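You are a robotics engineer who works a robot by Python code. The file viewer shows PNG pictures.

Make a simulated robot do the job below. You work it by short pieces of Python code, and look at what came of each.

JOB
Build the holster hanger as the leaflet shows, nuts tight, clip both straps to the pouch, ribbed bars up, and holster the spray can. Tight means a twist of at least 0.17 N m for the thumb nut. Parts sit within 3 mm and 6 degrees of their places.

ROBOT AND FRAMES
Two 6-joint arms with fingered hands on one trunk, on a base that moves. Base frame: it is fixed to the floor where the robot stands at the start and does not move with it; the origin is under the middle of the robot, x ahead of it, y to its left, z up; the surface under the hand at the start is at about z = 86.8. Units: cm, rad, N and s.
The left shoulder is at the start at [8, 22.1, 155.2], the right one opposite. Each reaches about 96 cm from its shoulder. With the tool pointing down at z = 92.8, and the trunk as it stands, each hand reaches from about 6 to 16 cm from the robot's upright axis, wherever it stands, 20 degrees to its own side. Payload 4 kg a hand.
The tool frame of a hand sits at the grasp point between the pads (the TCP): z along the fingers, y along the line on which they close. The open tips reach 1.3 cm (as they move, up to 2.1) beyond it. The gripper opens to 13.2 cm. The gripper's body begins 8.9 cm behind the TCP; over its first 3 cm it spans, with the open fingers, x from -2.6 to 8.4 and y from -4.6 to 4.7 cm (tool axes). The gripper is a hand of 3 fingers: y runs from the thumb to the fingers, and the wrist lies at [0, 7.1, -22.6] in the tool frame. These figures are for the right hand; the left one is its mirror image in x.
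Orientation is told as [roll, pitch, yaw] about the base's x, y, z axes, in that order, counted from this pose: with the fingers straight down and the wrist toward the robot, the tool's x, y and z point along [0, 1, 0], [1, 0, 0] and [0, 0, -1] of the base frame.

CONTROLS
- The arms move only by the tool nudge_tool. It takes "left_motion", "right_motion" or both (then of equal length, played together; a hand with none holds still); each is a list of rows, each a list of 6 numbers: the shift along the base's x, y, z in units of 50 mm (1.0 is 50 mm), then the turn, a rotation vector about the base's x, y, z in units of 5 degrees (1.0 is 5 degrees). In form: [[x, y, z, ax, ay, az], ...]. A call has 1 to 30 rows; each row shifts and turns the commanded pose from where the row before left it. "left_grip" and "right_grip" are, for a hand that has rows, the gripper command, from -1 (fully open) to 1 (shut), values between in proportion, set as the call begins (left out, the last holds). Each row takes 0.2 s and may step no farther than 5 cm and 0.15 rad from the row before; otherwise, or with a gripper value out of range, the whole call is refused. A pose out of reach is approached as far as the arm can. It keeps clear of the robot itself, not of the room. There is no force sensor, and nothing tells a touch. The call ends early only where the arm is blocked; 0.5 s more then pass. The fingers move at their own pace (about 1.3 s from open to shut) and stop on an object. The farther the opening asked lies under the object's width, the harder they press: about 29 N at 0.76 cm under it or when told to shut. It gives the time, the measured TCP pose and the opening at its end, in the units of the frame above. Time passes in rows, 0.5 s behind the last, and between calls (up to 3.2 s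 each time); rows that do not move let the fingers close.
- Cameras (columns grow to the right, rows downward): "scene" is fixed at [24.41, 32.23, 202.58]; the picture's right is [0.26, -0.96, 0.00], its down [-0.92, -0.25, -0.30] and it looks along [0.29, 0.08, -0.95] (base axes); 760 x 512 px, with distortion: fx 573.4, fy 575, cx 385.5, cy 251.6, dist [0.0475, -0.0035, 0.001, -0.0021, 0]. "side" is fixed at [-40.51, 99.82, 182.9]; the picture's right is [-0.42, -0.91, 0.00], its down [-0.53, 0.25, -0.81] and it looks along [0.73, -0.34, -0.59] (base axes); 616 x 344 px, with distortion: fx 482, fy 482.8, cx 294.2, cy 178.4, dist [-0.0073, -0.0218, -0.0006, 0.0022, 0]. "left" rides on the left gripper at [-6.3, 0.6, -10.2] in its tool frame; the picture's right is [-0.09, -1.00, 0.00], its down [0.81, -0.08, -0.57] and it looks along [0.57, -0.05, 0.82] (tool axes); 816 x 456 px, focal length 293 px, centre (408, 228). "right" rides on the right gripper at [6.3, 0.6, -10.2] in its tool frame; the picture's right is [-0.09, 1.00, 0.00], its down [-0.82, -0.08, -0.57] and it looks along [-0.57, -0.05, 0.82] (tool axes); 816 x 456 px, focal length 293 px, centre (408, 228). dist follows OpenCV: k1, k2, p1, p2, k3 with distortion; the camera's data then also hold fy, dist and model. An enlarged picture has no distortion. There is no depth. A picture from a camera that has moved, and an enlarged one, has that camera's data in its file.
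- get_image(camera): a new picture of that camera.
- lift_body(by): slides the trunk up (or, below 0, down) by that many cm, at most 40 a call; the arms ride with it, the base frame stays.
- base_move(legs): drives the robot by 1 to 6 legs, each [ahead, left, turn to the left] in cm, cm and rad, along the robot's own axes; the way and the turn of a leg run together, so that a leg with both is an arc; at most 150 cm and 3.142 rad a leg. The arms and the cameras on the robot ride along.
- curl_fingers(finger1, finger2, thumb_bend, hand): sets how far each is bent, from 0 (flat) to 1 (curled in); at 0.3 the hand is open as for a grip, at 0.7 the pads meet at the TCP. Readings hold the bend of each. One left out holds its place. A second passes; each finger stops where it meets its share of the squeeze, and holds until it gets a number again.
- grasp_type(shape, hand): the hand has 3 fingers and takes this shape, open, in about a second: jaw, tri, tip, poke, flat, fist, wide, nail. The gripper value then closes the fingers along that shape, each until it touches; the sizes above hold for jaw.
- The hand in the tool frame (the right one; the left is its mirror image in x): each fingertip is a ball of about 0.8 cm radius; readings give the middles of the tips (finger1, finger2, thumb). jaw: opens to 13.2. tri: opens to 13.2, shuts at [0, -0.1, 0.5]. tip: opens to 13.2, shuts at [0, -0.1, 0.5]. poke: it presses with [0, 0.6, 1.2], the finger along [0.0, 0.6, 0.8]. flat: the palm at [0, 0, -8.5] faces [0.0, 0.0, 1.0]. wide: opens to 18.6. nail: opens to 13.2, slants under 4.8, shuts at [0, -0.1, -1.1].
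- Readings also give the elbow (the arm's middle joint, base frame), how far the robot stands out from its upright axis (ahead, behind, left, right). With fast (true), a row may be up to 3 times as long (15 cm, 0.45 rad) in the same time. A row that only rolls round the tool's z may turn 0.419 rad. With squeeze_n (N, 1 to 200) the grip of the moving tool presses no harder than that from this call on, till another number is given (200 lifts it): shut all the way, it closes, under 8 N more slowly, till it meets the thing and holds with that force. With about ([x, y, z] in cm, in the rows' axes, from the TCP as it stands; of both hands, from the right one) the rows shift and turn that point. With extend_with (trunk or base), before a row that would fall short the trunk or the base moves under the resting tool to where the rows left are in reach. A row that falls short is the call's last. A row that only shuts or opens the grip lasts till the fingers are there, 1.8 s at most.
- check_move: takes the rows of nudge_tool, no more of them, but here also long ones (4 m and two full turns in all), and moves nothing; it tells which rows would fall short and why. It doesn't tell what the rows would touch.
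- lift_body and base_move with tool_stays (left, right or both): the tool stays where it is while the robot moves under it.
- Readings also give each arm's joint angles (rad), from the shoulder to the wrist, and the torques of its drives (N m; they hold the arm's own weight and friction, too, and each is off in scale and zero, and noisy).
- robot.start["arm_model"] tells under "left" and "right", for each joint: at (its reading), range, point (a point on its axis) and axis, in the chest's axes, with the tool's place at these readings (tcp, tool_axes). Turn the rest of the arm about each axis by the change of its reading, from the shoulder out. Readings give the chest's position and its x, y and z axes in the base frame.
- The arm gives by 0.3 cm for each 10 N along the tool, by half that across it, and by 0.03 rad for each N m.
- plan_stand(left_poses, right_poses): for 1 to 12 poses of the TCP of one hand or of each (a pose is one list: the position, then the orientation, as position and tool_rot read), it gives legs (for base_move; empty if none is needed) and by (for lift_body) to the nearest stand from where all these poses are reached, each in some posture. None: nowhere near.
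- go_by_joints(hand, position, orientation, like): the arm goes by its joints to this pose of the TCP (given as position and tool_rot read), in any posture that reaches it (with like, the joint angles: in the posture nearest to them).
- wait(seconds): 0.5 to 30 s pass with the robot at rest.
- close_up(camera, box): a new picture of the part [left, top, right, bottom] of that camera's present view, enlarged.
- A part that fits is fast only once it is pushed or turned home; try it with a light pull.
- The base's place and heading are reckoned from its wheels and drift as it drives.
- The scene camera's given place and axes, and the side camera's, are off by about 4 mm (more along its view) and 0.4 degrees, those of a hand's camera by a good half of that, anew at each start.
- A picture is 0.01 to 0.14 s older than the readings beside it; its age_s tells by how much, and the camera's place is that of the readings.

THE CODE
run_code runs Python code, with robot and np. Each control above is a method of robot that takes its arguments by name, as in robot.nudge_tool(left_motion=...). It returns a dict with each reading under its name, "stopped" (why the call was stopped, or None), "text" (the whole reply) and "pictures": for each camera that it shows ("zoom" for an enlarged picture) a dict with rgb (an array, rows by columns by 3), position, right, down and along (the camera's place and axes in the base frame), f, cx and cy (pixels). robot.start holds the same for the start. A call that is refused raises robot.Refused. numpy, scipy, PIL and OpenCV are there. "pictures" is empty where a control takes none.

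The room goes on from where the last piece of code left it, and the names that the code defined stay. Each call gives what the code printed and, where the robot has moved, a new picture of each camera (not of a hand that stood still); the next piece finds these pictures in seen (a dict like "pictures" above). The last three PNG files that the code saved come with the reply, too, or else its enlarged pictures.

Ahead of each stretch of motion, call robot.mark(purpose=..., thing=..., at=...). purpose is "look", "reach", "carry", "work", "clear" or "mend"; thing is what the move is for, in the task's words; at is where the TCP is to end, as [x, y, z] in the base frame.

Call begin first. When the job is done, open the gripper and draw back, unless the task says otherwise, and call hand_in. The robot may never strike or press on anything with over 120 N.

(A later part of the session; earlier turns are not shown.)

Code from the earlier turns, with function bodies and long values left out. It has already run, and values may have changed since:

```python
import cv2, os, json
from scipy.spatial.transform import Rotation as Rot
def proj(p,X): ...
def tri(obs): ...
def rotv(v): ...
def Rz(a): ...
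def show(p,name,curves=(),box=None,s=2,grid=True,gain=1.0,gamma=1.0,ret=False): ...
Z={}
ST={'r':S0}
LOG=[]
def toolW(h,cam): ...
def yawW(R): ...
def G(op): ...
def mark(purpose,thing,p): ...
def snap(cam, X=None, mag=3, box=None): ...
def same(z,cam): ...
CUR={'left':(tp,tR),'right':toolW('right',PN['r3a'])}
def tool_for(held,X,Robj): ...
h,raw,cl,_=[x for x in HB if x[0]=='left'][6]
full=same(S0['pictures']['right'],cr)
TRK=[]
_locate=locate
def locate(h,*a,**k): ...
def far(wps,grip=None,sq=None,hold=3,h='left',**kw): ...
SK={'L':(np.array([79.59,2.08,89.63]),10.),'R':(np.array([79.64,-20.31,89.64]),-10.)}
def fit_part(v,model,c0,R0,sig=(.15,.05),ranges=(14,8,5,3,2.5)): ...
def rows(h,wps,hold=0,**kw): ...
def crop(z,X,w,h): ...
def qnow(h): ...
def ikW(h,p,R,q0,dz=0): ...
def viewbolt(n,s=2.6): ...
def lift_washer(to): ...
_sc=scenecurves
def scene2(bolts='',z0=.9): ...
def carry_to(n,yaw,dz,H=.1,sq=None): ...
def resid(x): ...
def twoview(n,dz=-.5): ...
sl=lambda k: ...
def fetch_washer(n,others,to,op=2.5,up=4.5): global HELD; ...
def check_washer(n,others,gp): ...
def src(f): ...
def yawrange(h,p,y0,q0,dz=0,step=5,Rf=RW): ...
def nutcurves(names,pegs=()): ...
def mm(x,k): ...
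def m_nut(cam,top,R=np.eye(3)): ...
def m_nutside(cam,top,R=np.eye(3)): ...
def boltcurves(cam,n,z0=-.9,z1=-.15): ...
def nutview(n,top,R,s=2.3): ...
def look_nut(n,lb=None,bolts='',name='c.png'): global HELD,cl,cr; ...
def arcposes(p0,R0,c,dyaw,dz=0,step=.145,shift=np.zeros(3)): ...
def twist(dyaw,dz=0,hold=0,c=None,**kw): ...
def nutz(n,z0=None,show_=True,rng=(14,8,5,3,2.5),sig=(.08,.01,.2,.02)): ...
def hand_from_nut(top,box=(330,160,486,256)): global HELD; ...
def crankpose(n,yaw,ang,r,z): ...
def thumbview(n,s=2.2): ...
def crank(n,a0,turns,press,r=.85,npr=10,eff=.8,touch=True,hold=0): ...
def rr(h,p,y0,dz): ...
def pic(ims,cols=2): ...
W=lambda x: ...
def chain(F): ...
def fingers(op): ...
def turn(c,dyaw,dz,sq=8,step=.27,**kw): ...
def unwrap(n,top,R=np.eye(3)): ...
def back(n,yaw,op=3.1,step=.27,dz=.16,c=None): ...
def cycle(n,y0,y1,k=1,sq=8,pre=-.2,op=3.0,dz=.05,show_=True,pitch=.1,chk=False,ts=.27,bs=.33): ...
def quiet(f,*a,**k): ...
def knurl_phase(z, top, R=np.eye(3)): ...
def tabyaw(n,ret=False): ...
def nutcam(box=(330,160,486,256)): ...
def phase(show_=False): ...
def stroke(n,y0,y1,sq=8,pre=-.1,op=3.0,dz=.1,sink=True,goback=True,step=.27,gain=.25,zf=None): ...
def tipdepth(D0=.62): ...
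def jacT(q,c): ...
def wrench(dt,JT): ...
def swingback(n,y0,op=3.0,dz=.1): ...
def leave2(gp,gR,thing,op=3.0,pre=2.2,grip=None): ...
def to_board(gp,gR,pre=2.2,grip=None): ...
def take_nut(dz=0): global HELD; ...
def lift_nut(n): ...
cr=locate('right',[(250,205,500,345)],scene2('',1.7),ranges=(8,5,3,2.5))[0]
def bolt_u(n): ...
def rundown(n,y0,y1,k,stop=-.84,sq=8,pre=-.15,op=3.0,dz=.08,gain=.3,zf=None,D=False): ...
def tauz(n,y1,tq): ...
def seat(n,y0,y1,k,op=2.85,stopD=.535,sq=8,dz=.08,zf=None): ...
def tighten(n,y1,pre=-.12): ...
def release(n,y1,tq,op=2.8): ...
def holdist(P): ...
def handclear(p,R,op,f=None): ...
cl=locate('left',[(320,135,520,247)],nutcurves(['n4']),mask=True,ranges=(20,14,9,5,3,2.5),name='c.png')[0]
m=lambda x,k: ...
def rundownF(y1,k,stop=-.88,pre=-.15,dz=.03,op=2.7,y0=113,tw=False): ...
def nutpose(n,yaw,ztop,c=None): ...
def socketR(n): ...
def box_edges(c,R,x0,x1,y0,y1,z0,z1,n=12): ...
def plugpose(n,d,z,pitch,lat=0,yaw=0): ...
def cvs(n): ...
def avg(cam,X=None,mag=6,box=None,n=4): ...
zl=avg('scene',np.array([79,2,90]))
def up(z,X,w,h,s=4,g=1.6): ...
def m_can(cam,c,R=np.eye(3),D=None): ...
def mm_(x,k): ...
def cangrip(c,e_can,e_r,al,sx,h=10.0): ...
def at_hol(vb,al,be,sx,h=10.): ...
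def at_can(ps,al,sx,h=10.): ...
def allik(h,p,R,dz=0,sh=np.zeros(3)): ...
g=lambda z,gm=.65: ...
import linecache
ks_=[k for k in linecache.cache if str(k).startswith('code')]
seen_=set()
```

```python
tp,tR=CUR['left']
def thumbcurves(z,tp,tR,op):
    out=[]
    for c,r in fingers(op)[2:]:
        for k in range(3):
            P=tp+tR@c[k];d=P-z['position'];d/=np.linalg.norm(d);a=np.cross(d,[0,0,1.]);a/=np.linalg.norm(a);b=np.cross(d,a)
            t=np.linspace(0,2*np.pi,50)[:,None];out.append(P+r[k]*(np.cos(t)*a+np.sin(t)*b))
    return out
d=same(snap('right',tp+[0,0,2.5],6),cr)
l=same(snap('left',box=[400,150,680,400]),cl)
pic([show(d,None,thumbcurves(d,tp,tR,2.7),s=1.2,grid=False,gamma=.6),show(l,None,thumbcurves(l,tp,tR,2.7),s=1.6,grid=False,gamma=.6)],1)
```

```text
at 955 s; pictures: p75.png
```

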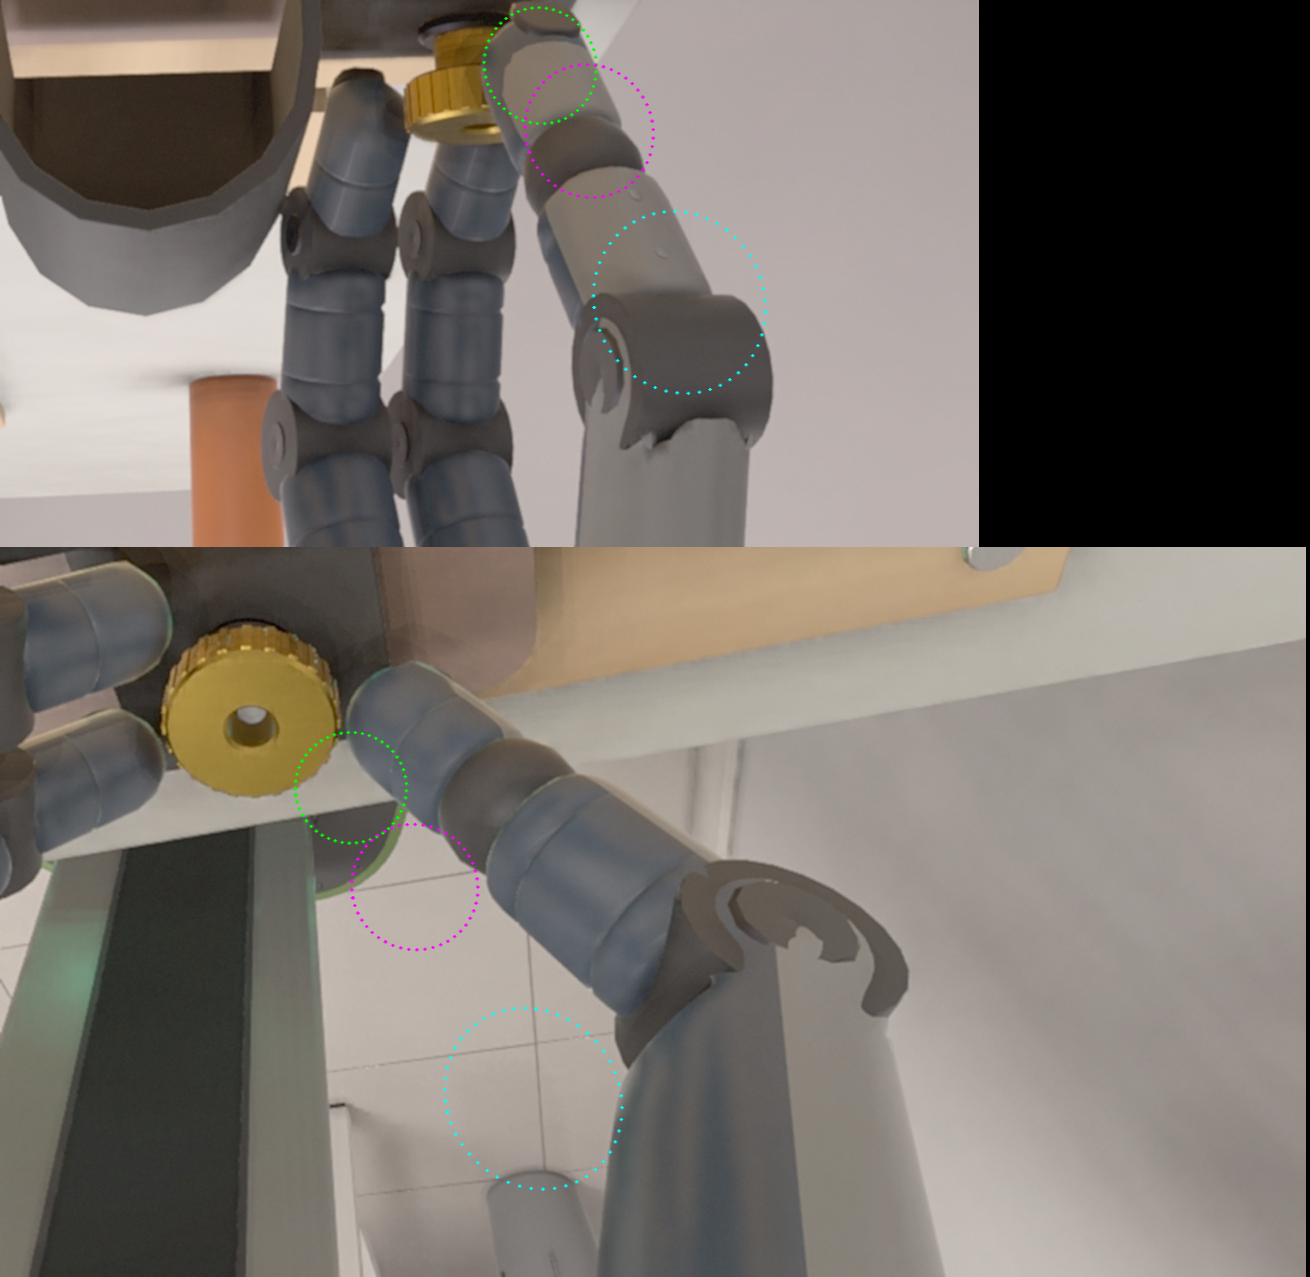

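```python
def camnow(h,z):
    # camera z with its pose replaced by the one that follows from CUR
    tp,tR=toolW(h,z);p,R=CUR[h];D=R@tR.T;o=dict(z)
    o['position']=p+D@(z['position']-tp)
    for k in('right','down','along'): o[k]=D@z[k]
    return o
l=camnow('left',snap('left',box=[400,150,680,400]))
tp,tR=CUR['left']
for nm,a,b in[('ball',(540/1.2,62/1.2),(408/1.6,(722-547)/1.6)),('k1',(584/1.2,168/1.2),(508/1.6,(808-547)/1.6)),('k2',(672/1.2,372/1.2),(715/1.6,(1040-547)/1.6))]:
    X,e=tri([(d,a),(l,b)]);print(nm,tR.T@(X-tp),e)
pic([show(l,None,thumbcurves(l,tp,tR,2.7),s=1.2,grid=False,gamma=.6)],1)
```

```text
ball [ 0.02 -2.22  0.48] [0.003, 0.003]
k1 [ 0.03 -3.27 -1.39] [0.039, 0.039]
k2 [ 0.31 -4.71 -4.52] [0.181, 0.181]
at 955 s; pictures: p76.png
```

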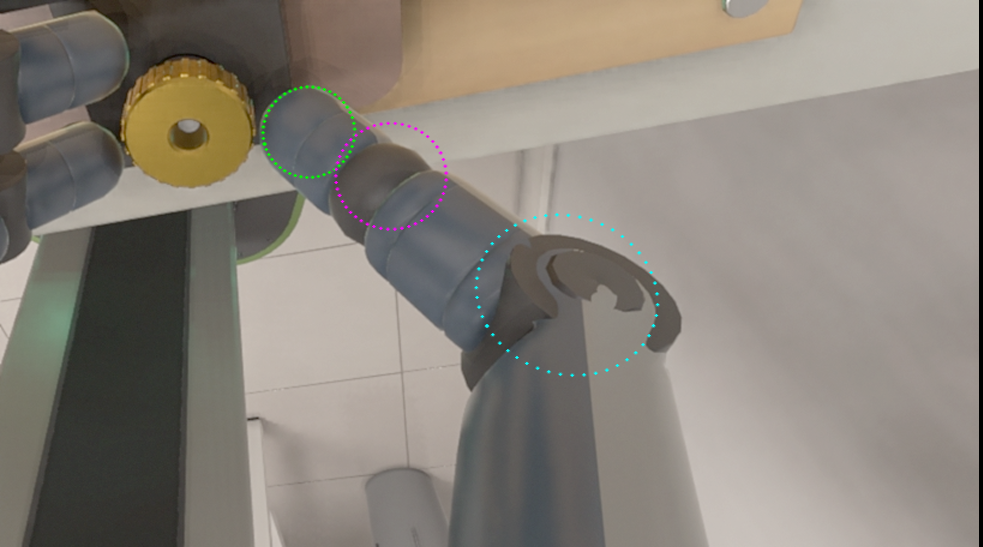

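```python
def fingers(op):
    yb=op/2+.72;out=[]
    for x in(-1.2,1.2):
        f=np.array([x,yb,.48]);out.append((np.array([f,f+[0,1.7,-1.65],f+[0,3.3,-4.2]]),(.8,.95,1.15)))
    f=np.array([0,-yb-.18,.42]);out.append((np.array([f,f+[0,-1.05,-1.85],f+[0,-2.5,-5.0]]),(.85,.88,1.1)))
    return out
def pluggrip(h,lam=14,x0=-1.45,z0=-.06):
    l_=np.radians(lam);s=1 if h=='left' else -1;z=np.array([np.sin(l_),0,-np.cos(l_)]);y=np.array([0,s,0.]);Rt=np.c_[np.cross(y,z),y,z]
    o=np.array([x0,.05*s,z0])-.48*z;return -Rt.T@o,Rt.T
def pouchdist(P):
    q=np.abs(P-[83.2,-9.13,89.8])-np.array([4,7.43,2.6]);return np.linalg.norm(np.maximum(q,0),axis=1)+np.minimum(q.max(1),0)
PATH=[(.15,1.0,19),(0,1.25,15),(-.8,1.25,3),(-2,1.25,-2),(-3.2,1.2,0),(-3.55,.8,0),(-3.55,0,0),(-1.5,0,0),(0,0,0)]
for h,n in(('left','L'),('right','R')):
  for dz in(0,4,-4):
    g_=pluggrip(h);q=qnow(h) if h=='left' else np.array([-.1,.3,0,1.6,.6,-1.5,2.2]);o=[]
    for a in PATH:
        p,R=tool_for(g_,*plugpose(n,*a));q,e,mg=ikW(h,p,R,q,dz);o.append((round(float(mg),2),round(float(e),3),round(float(handclear(p,R,3.0,pouchdist)),2)))
        if a in(PATH[0],PATH[-1]) and dz==0: print(p,yawW(R),q)
    print(h,dz,o)
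```

```text
[78.14  1.88 90.5 ] 100.0 [-0.11 -0.01  0.    1.91  0.29 -1.07  1.99]
[78.04  1.86 90.04] 100.0 [-0.02  0.15  0.    1.79  0.47 -1.37  2.09]
left 0 [(0.66, 0.0, 0.18), (0.66, 0.0, 0.27), (0.65, 0.0, 0.82), (0.57, 0.0, 1.86), (0.6, 0.0, 3.0), (0.61, 0.0, 3.33), (0.64, 0.0, 3.33), (0.63, 0.0, 1.42), (0.63, 0.0, 0.02)]
left 4 [(0.76, 0.0, 0.18), (0.76, 0.0, 0.27), (0.75, 0.0, 0.82), (0.67, 0.0, 1.86), (0.71, 0.0, 3.0), (0.72, 0.0, 3.33), (0.74, 0.0, 3.33), (0.73, 0.0, 1.42), (0.73, 0.0, 0.02)]
left -4 [(0.57, 0.0, 0.18), (0.58, 0.0, 0.27), (0.54, 0.0, 0.82), (0.47, 0.0, 1.86), (0.5, 0.0, 3.0), (0.51, 0.0, 3.33), (0.53, 0.0, 3.33), (0.53, 0.0, 1.42), (0.53, 0.0, 0.02)]
[ 78.19 -20.11  90.51] -100.0 [-0.21  0.32  0.    1.49  0.72 -1.3   1.36]
[ 78.09 -20.09  90.05] -100.0 [-0.21  0.52  0.    1.25  0.69 -1.53  1.55]
right 0 [(0.7, 0.0, 0.12), (0.64, 0.0, 0.21), (0.47, 0.0, 0.76), (0.4, 0.0, 1.81), (0.41, 0.0, 2.95), (0.42, 0.0, 3.28), (0.43, 0.0, 3.28), (0.46, 0.0, 1.36), (0.48, 0.0, -0.03)]
right 4 [(0.79, 0.0, 0.12), (0.72, 0.0, 0.21), (0.56, 0.0, 0.76), (0.49, 0.0, 1.81), (0.5, 0.0, 2.95), (0.5, 0.0, 3.28), (0.52, 0.0, 3.28), (0.54, 0.0, 1.36), (0.57, 0.0, -0.03)]
right -4 [(0.62, 0.0, 0.12), (0.56, 0.0, 0.21), (0.39, 0.0, 0.76), (0.33, 0.0, 1.81), (0.33, 0.0, 2.95), (0.34, 0.0, 3.28), (0.35, 0.0, 3.28), (0.38, 0.0, 1.36), (0.4, 0.0, -0.03)]
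at 955 s; pictures: none, as the robot has not moved
```

```python
tp,tR=CUR['left'];GL=pluggrip('left');gp,gR=tool_for(GL,*plugpose('L',*PATH[0]))
rows('left',[(tp+[-.02,0,.6],tR),(tp+[-.06,0,2.0],tR),(tp+[-.06,0,3.9],tR),(tp+[.8,.4,5.3],Rz(.02)@tR)])
mark('reach','left strap plug',gp)
pre=gp+[-.6,0,2.6]
r=far([(np.array([68,-3,97.2]),rotv(.55*Rot.from_matrix(gR@tR.T).as_rotvec())@tR),(pre,gR)],grip=G(4.5),sq=8)
print(CUR['left'][0],pre,r['left_opening'])
```

```text
left at [56.11 -8.8  96.67] yaw 72.8 off [-0.24  0.04  0.02] [ 0.05 -0.34 -0.35] open 2.67 t 956.1 chest z 139.45
left at [77.47  2.34 93.35] yaw 99.7 off [-0.2   0.19  0.  ] [ 0.05 -0.19  0.09] open 4.47 t 958.8 chest z 139.45
[77.47  2.34 93.35] [77.54  1.88 93.1 ] 4.47
at 959 s; pictures: scene, left, side
```

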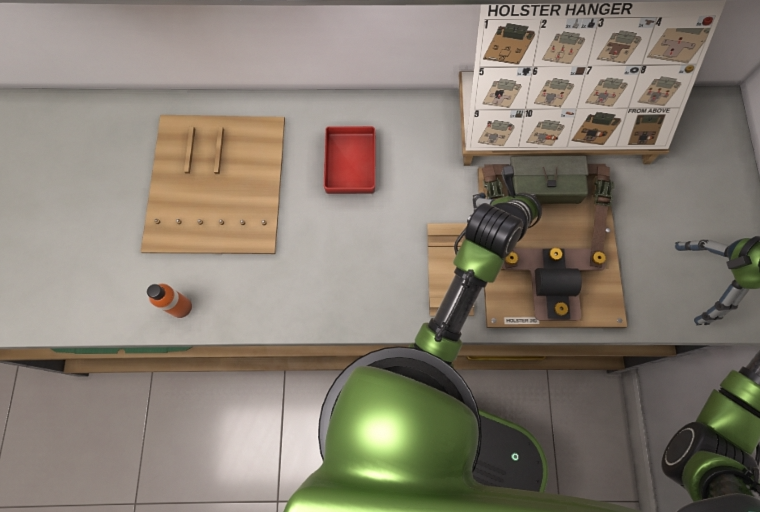

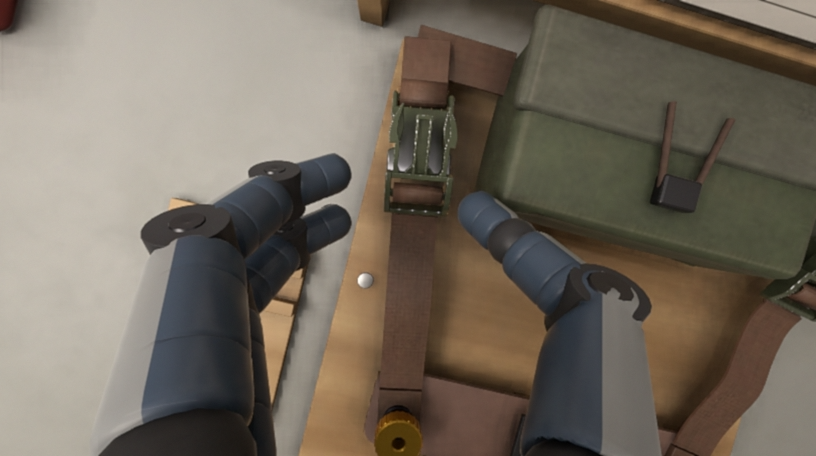

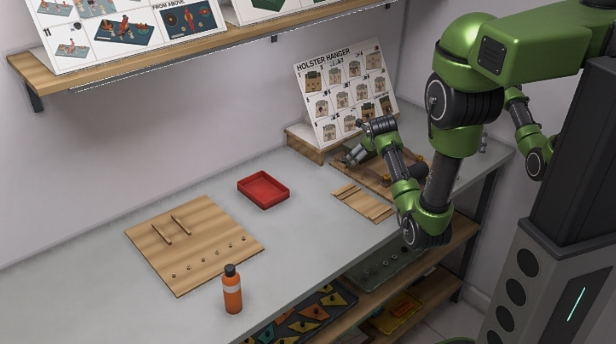

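```python
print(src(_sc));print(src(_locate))
b0=snap('left',box=[318,85,522,225])
cl=locate('left',[(230,0,816,330),(200,200,660,456)],scene2('',1.7),mask=True,ranges=(16,10,7,5,3,2.5),name='b.png')[0]
b=same(b0,cl);d=same(snap('right',SK['L'][0]+[0,0,.7],6),cr)
pic([show(b,None,[],s=2,grid=False,gamma=.6),show(d,None,[],s=2,grid=False,gamma=.6)],1)
```

```text
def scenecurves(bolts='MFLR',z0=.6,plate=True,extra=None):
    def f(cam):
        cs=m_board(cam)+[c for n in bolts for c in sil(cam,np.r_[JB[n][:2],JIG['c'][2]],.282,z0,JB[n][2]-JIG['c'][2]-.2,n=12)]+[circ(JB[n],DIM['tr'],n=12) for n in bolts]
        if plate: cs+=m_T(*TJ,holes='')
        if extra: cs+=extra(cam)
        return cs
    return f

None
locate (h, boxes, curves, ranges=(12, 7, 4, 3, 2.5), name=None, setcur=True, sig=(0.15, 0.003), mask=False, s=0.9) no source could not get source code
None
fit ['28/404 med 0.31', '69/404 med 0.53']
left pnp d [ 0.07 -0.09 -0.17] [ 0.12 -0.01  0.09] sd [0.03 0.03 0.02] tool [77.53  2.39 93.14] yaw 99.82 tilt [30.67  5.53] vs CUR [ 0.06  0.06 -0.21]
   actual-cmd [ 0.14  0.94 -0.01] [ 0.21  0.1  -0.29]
at 959 s; pictures: b.png, p77.png
```

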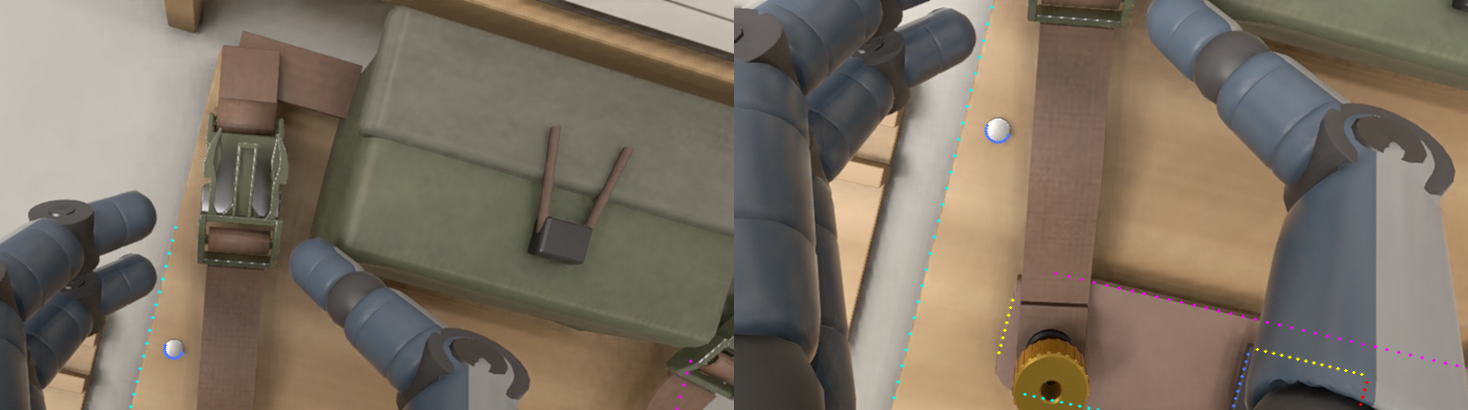

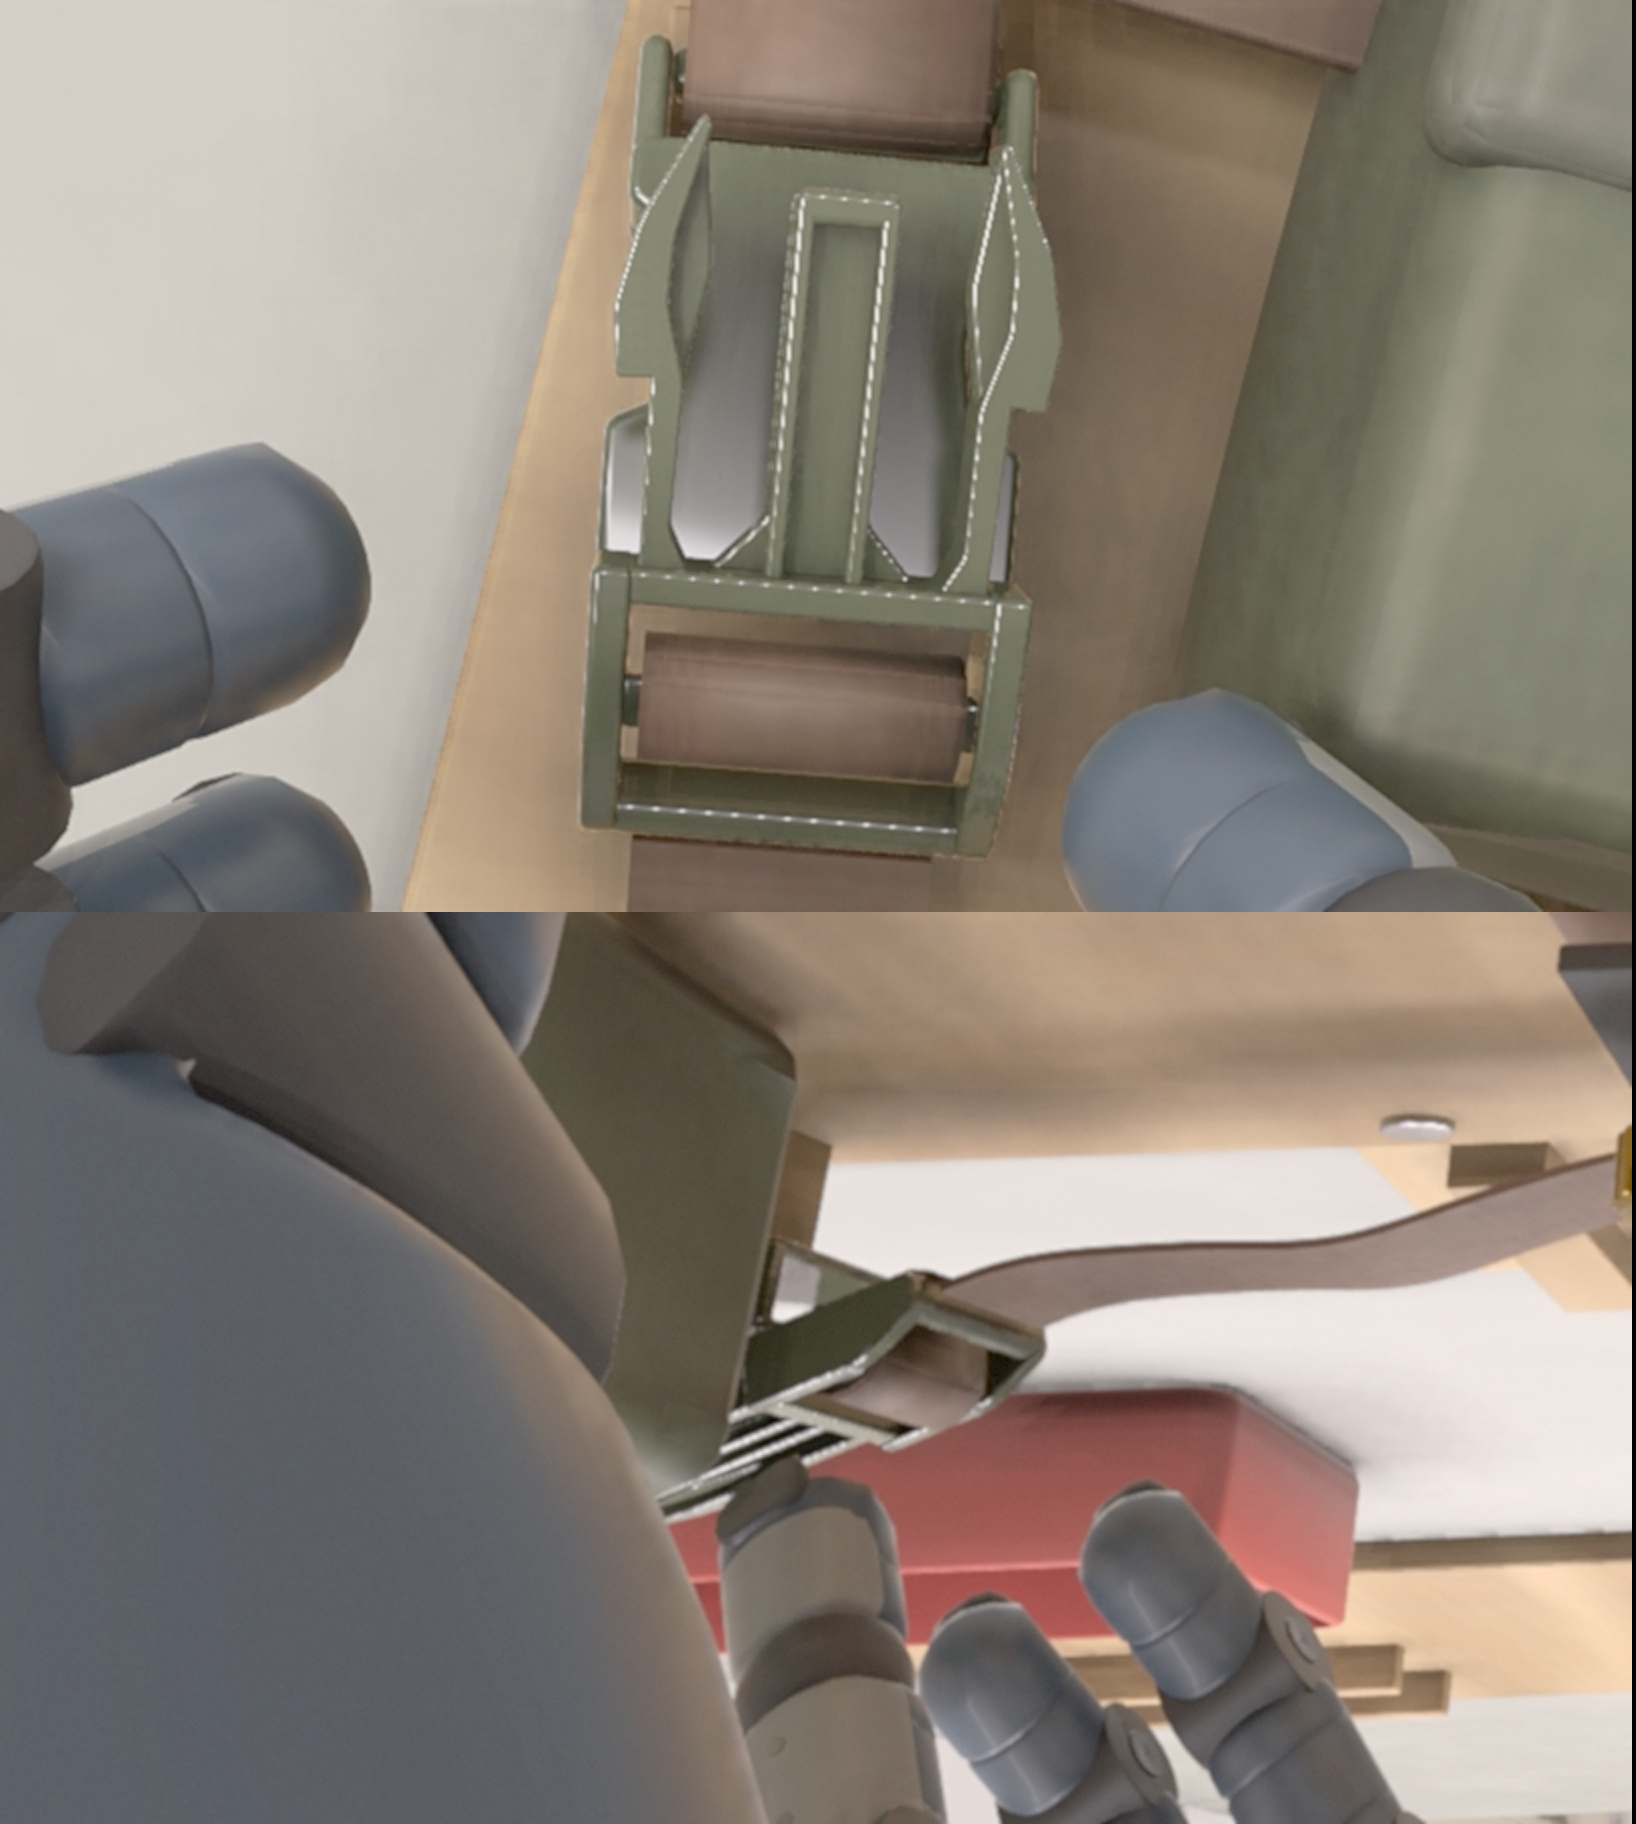

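```python
def rectify(z,c,R,xr,yr,zp,s=130,ax=(0,1),gamma=.6,step=.5):
    A,B_=np.meshgrid(np.arange(xr[0],xr[1],1/s),np.arange(yr[1],yr[0],-1/s));P=np.zeros(A.shape+(3,))+zp;P[...,ax[0]]=A;P[...,ax[1]]=B_
    uv=proj(z,c+P.reshape(-1,3)@R.T).reshape(A.shape+(2,)).astype(np.float32)
    im=(255*(cv2.remap(z['rgb'],uv[...,0],uv[...,1],cv2.INTER_CUBIC)/255.)**gamma).astype(np.uint8).copy()
    for a in np.arange(np.ceil(xr[0]/step)*step,xr[1],step):
        for b_ in np.arange(np.ceil(yr[0]/step)*step,yr[1],step): cv2.circle(im,(int(round((a-xr[0])*s)),int(round((yr[1]-b_)*s))),3 if abs(a)<.01 or abs(b_)<.01 else 1,(255,255,0) if abs(a)<.01 or abs(b_)<.01 else (0,255,255),-1)
    return im
c,R=plugpose('L',*PATH[0])
pic([rectify(b,c,R,(-2.6,3.7),(-2,2),.36,150),rectify(zl,c,R,(-2.6,3.7),(-2,2),.36,150),rectify(d,c,R,(-3,3.3),(-1.5,1.5),-1.62,150,(0,2)),rectify(b,SK['L'][0],socketR('L'),(-1,5.3),(-2,2),.52,150)],2)
```

```text
at 959 s; pictures: p78.png
```

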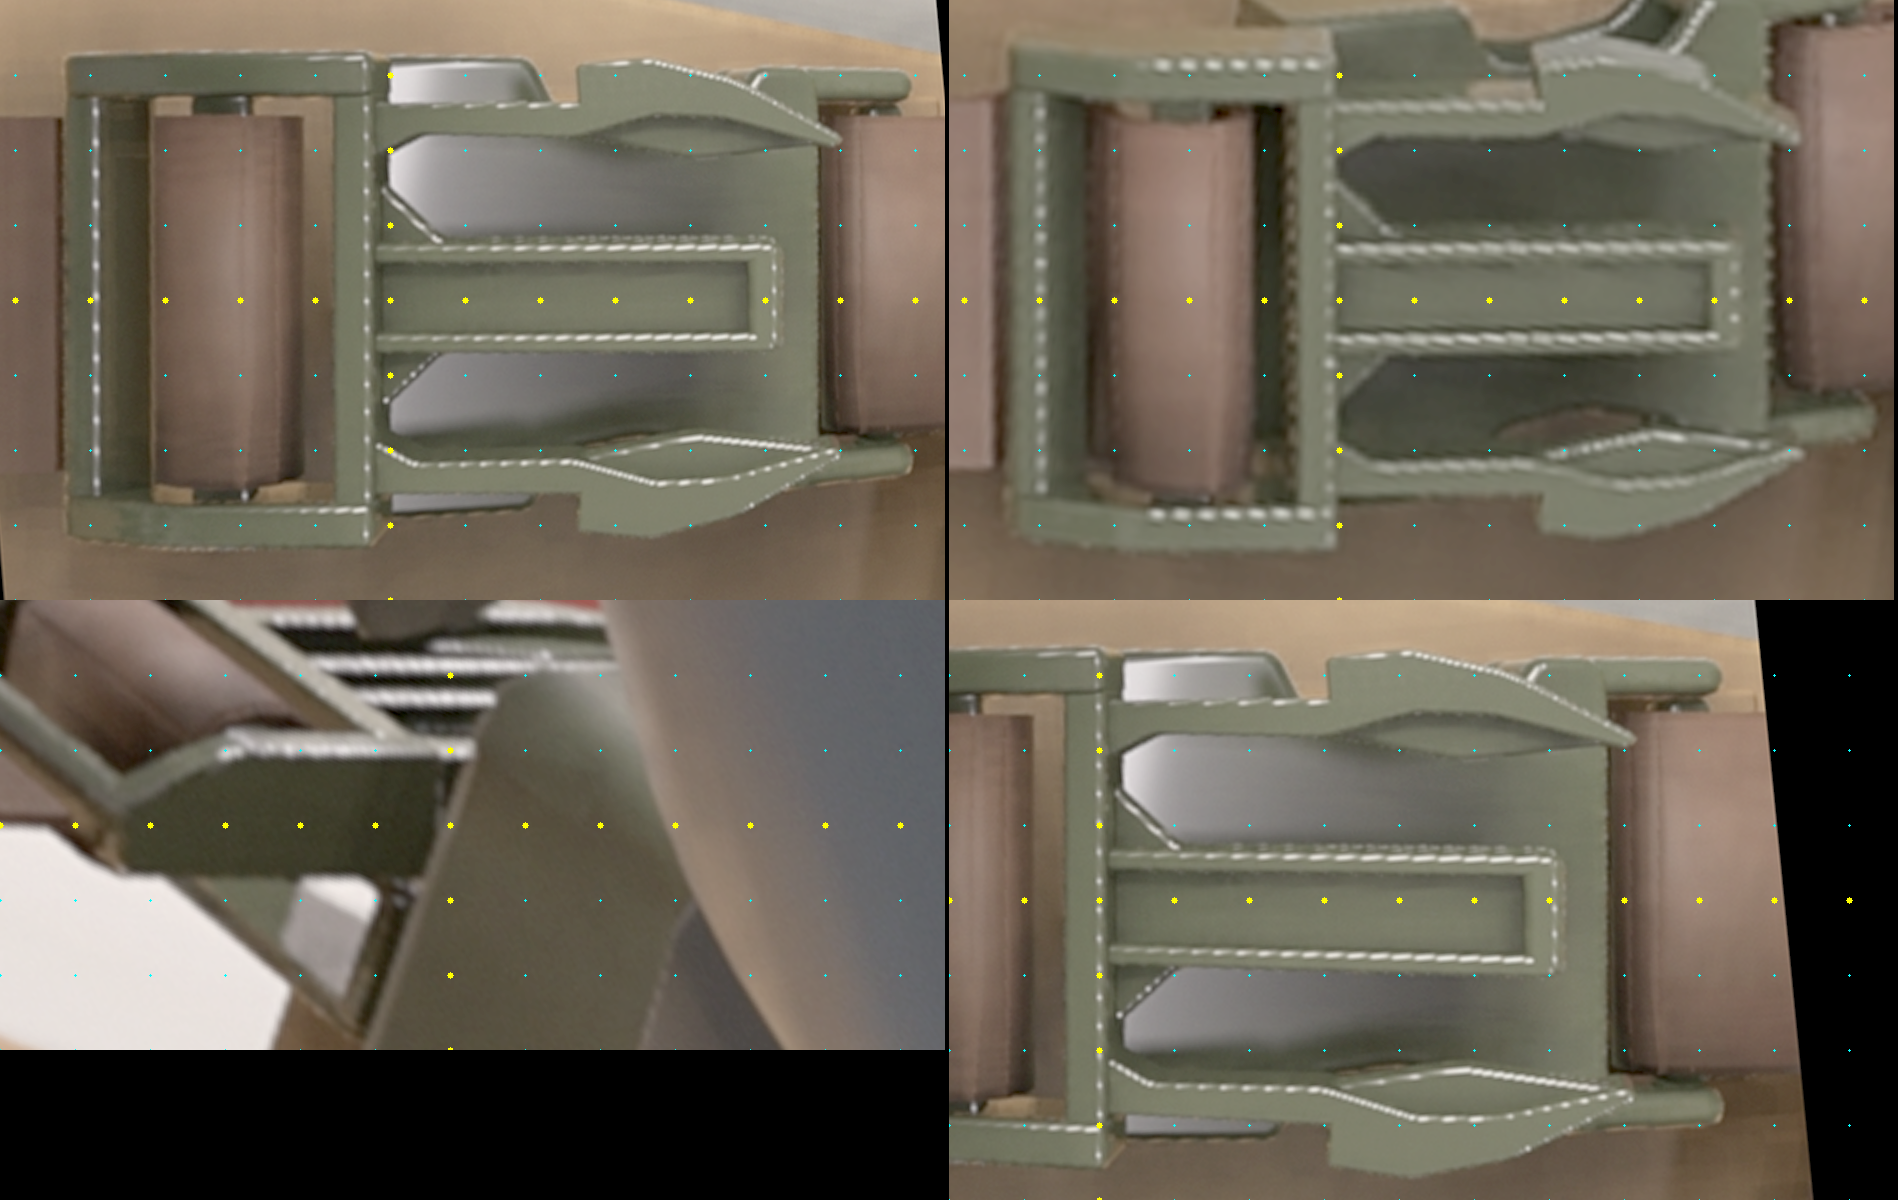

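```python
PD=dict(w=1.62,t=.46,h=.33,L=2.13)
def pline(P,n=8):
    P=np.array(P,float);return np.vstack([a+(b_-a)*np.linspace(.08,.92,n)[:,None] for a,b_ in zip(P,P[1:])])
def m_plug(cam,c,R,D=None,prongs=True):
    D=D or PD;w,t,h,L=D['w'],D['t'],D['h'],D['L'];e=R.T@(cam['position']-c);cs=[]
    if abs(e[1])<.7*e[2]:
        for s in(1,-1):
            zs=lambda y,H:H if s*e[1]<y else -H
            cs+=[pline([(-1.35,s*w,zs(w,t-.05)),(-.1,s*w,zs(w,t-.05))],16)]
            if prongs:
                cs+=[pline([(.25,s*1.29,zs(1.29,h)),(1.2,s*1.29,zs(1.29,h))],10),pline([(1.33,s*1.33,h if e[0]>1.3 else -h),(1.33,s*1.52,h if e[0]>1.3 else -h)],4),pline([(1.38,s*1.54,zs(1.5,h)),(1.78,s*1.58,zs(1.5,h))],5),pline([(1.85,s*1.565,zs(1.5,h)),(2.43,s*1.39,zs(1.5,h))],6),pline([(2.48,s*1.365,zs(1.5,h)),(2.98,s*1.09,zs(1.5,h))],6)]
        cs+=[pline([(-.33,-1.2,t if e[0]>0 else -t),(-.33,1.2,t if e[0]>0 else -t)],12),pline([(-L,-1.5,-.05 if e[0]>-L else -.4),(-L,1.5,-.05 if e[0]>-L else -.4)],14)]
    else:
        s=np.sign(e[1]);cs+=[pline([(-L+.15,s*w,-t),(-.2,s*w,-t)],20),pline([(-1.3,-s*w,t-.02),(-.1,-s*w,t-.02)],10)]
    return [c+k@R.T for k in cs]
def balls(z,h):
    tp,tR=CUR[h];out=[]
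    for F_,r_ in zip(ST['r'][h+'_fingertips'],(.8,.8,.85)):
        P=tp+tR@np.array(F_);d_=P-z['position'];d_/=np.linalg.norm(d_);a=np.cross(d_,[0,.1,1.]);a/=np.linalg.norm(a);t=np.linspace(0,2*np.pi,40)[:,None];out.append(P+r_*(np.cos(t)*a+np.sin(t)*np.cross(d_,a)))
    return out
c0,R0=plugpose('L',.1,1.1,19)
c,R,m,x=fit_part([b,zl,d],m_plug,c0,R0,sig=(.1,.03),ranges=(8,5,3,2.5))
def rel(n,c,R):
    S=socketR(n);o=S.T@(c-SK[n][0]);Q=S.T@R;return o,np.degrees([np.arctan2(Q[1,0],Q[0,0]),np.arcsin(Q[2,0]),np.arcsin(Q[2,1])])
print(rel('L',c,R))
pic([show(b,None,m_plug(b,c,R),s=2,box=(230,20,600,456),grid=False,gamma=.6),show(zl,None,m_plug(zl,c,R),s=4,box=crop(zl,c,80,110),grid=False,gamma=.6),show(d,None,m_plug(d,c,R)+balls(d,'left'),s=2.5,box=(300,130,700,456),grid=False,gamma=.6)],3)
```

```text
fit ['77/120 med 0.65', '86/120 med 0.54', '28/30 med 0.24']
part at [79.71  2.11 90.72] rot [  0.8 -18.8   9.7] moved [ 0.02  0.01 -0.01]
(array([0.12, 0.01, 1.09]), array([-0.11, 18.78, -0.78]))
at 959 s; pictures: p79.png
```

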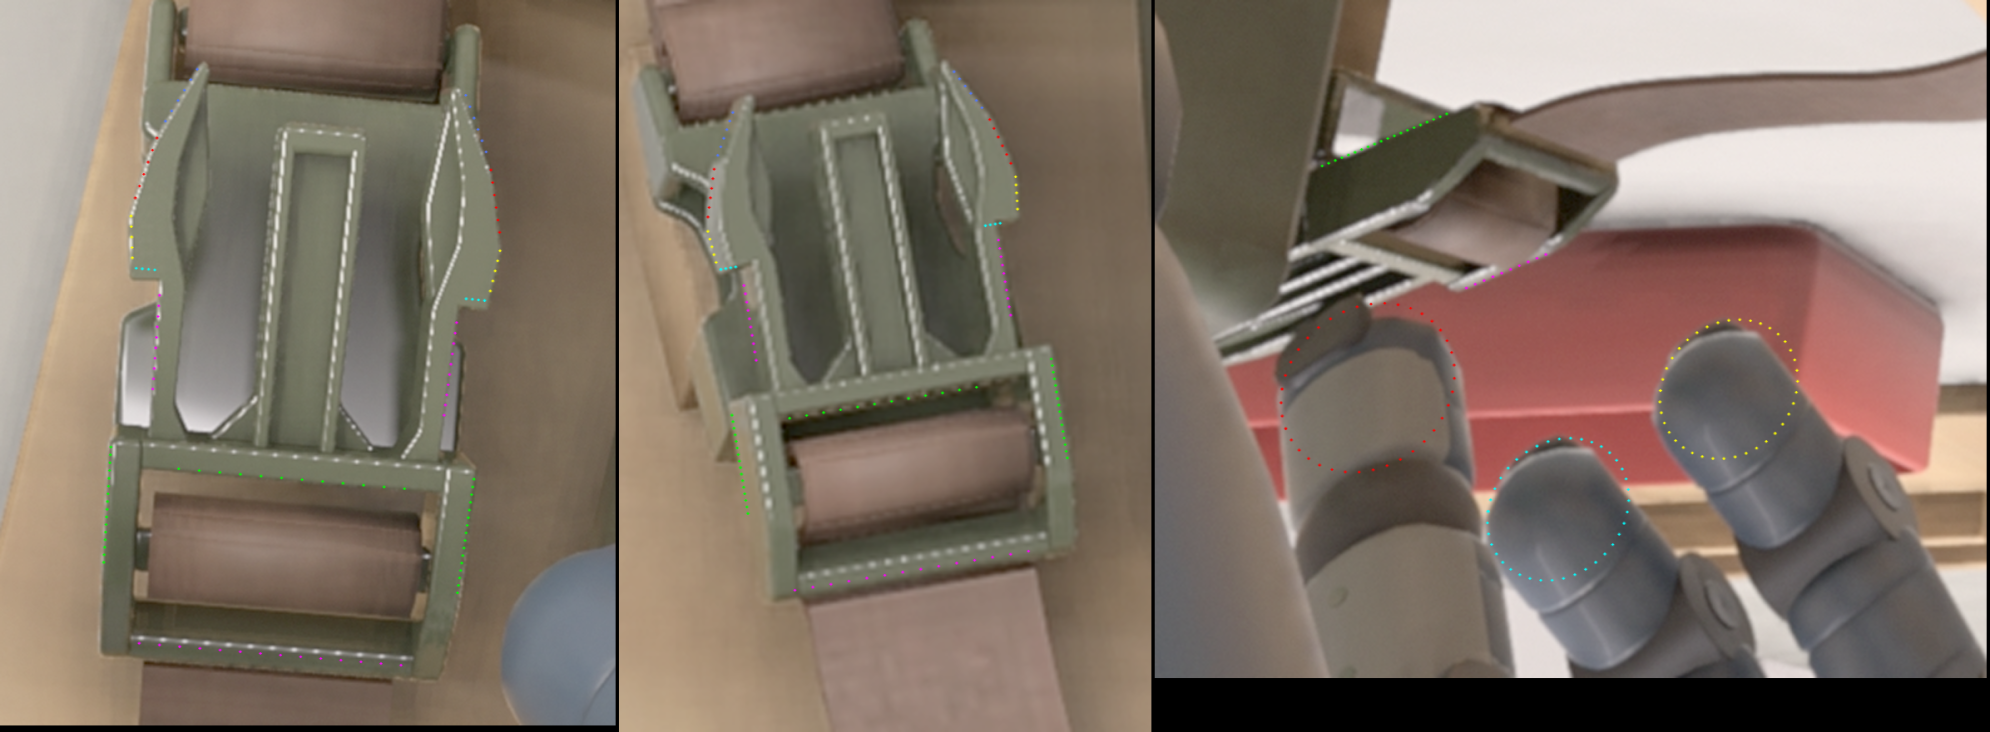

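```python
PL=plugpose('L',.05,1.09,18.8)
CUR['left']=(CUR['left'][0]+[0,0,.12],CUR['left'][1]);TRK.pop()
GL=pluggrip('left',14,-1.42,-.05);gp,gR=tool_for(GL,*PL)
tp,tR=CUR['left'];print(gp-tp)
rows('left',[(gp+[-.4,0.05,1.7],gR),(gp+[-.15,0,.7],gR),(gp+[-.03,0,.15],gR),(gp,gR)],hold=2)
def plugviews(h,n,X,cam2,extra=lambda z:[],s1=1.5,s2=2.2):
    o='right' if h=='left' else 'left'
    b=camnow(h,snap(h,box=[318,125,522,265] if h=='left' else [294,125,498,265]));d=same(snap(o,X,6),cam2)
    return b,d
b,d=plugviews('left','L',SK['L'][0]+[0,0,.7],cr)
pic([show(b,None,m_plug(b,*PL)+balls(b,'left'),s=1.5,grid=False,gamma=.6),show(d,None,m_plug(d,*PL)+balls(d,'left'),s=2.5,box=(300,110,700,380),grid=False,gamma=.6)],1)
```

```text
[ 0.53 -0.53 -2.64]
left at [77.57  1.91 90.95] yaw -158.6 off [-0.5   0.05  0.33] [-134.95   85.34  -51.73] open 4.12 t 960.5 chest z 139.5
at 960 s; pictures: scene, left, side, p80.png
```

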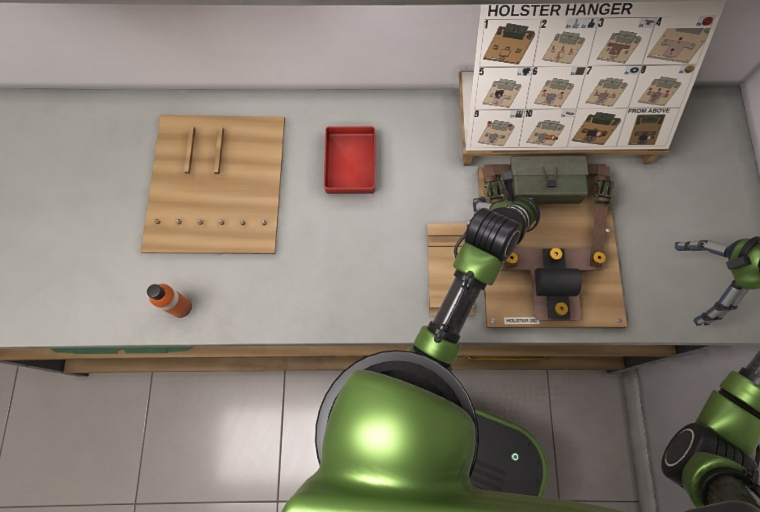

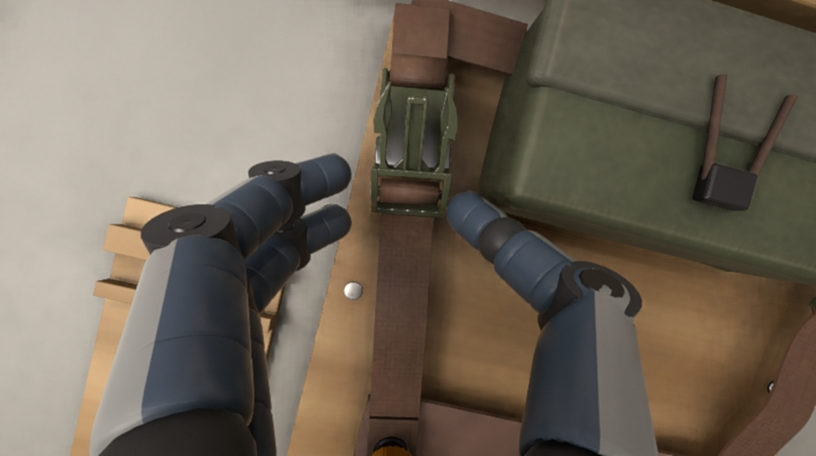

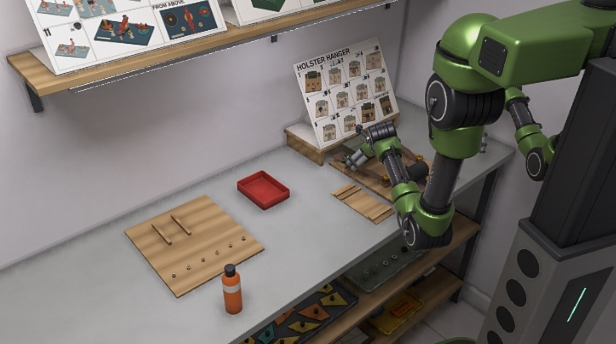

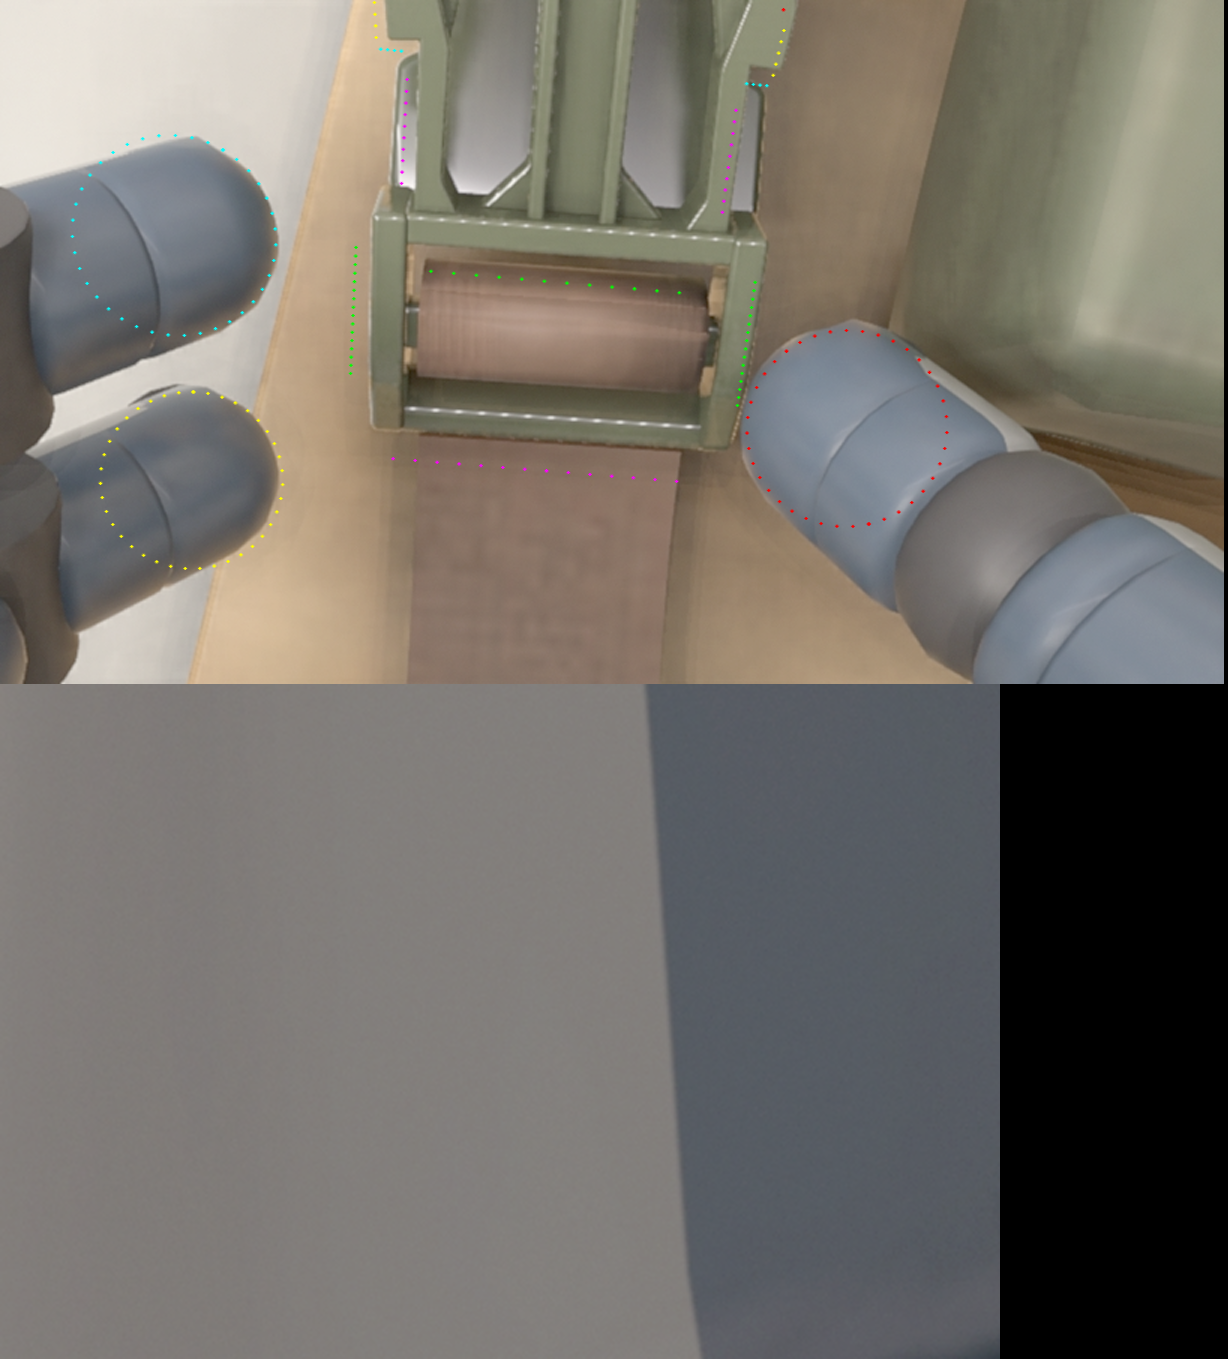

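```python
import types,dis
def gnames(code):
    out={i.argval for i in dis.get_instructions(code) if i.opname=='LOAD_GLOBAL'}
    for k_ in code.co_consts:
        if isinstance(k_,types.CodeType): out|=gnames(k_)
    return out
USED={}
for k_,f_ in list(globals().items()):
    if isinstance(f_,types.FunctionType) and f_.__code__.co_filename.startswith(('code','<','lib')):
        for n_ in gnames(f_.__code__): USED.setdefault(n_,[]).append(k_)
mine='f n ims zl zr z9 z10 up avg zi ic zc zd CD vv keysC x s q t0_ sx al be ps_ fs g z ks_ k l seen_ key h tp tR d nm a b X e PATH g_ o p R mg dz GL gp gR pre r b0 c PD c0 R0 m PL rel balls pline CANP'.split()
print({k_:USED[k_] for k_ in mine if k_ in USED})
print(R0)
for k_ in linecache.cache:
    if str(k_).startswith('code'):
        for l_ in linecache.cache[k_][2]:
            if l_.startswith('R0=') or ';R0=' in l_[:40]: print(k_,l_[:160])
print(ST['r']['text'][:700]);print(LOG[-2]['left_joint torques'],LOG[-2]['left_fingertips'])
```

```text
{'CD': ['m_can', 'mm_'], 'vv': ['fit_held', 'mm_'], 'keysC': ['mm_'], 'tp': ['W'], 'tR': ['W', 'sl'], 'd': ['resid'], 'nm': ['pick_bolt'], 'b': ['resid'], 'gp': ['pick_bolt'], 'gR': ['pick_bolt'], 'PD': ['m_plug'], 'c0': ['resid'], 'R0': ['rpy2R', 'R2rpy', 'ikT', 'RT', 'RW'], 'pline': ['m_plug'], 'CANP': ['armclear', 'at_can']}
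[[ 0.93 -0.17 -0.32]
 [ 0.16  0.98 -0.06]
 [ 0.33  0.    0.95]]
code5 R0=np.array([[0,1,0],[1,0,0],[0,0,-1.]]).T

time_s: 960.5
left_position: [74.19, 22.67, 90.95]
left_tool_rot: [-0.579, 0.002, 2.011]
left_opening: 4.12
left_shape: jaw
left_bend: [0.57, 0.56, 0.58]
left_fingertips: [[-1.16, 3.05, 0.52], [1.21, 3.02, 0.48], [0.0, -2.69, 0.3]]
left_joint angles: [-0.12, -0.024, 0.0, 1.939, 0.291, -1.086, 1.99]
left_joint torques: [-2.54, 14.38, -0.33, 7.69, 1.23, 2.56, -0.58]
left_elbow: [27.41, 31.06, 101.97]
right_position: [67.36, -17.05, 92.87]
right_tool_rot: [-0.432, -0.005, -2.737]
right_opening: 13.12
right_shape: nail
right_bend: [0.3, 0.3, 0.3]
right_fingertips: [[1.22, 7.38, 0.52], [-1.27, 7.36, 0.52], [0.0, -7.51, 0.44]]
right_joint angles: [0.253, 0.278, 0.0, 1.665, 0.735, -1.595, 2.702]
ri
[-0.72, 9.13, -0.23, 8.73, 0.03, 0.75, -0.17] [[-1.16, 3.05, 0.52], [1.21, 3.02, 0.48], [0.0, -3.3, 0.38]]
at 960 s; pictures: none, as the robot has not moved
```

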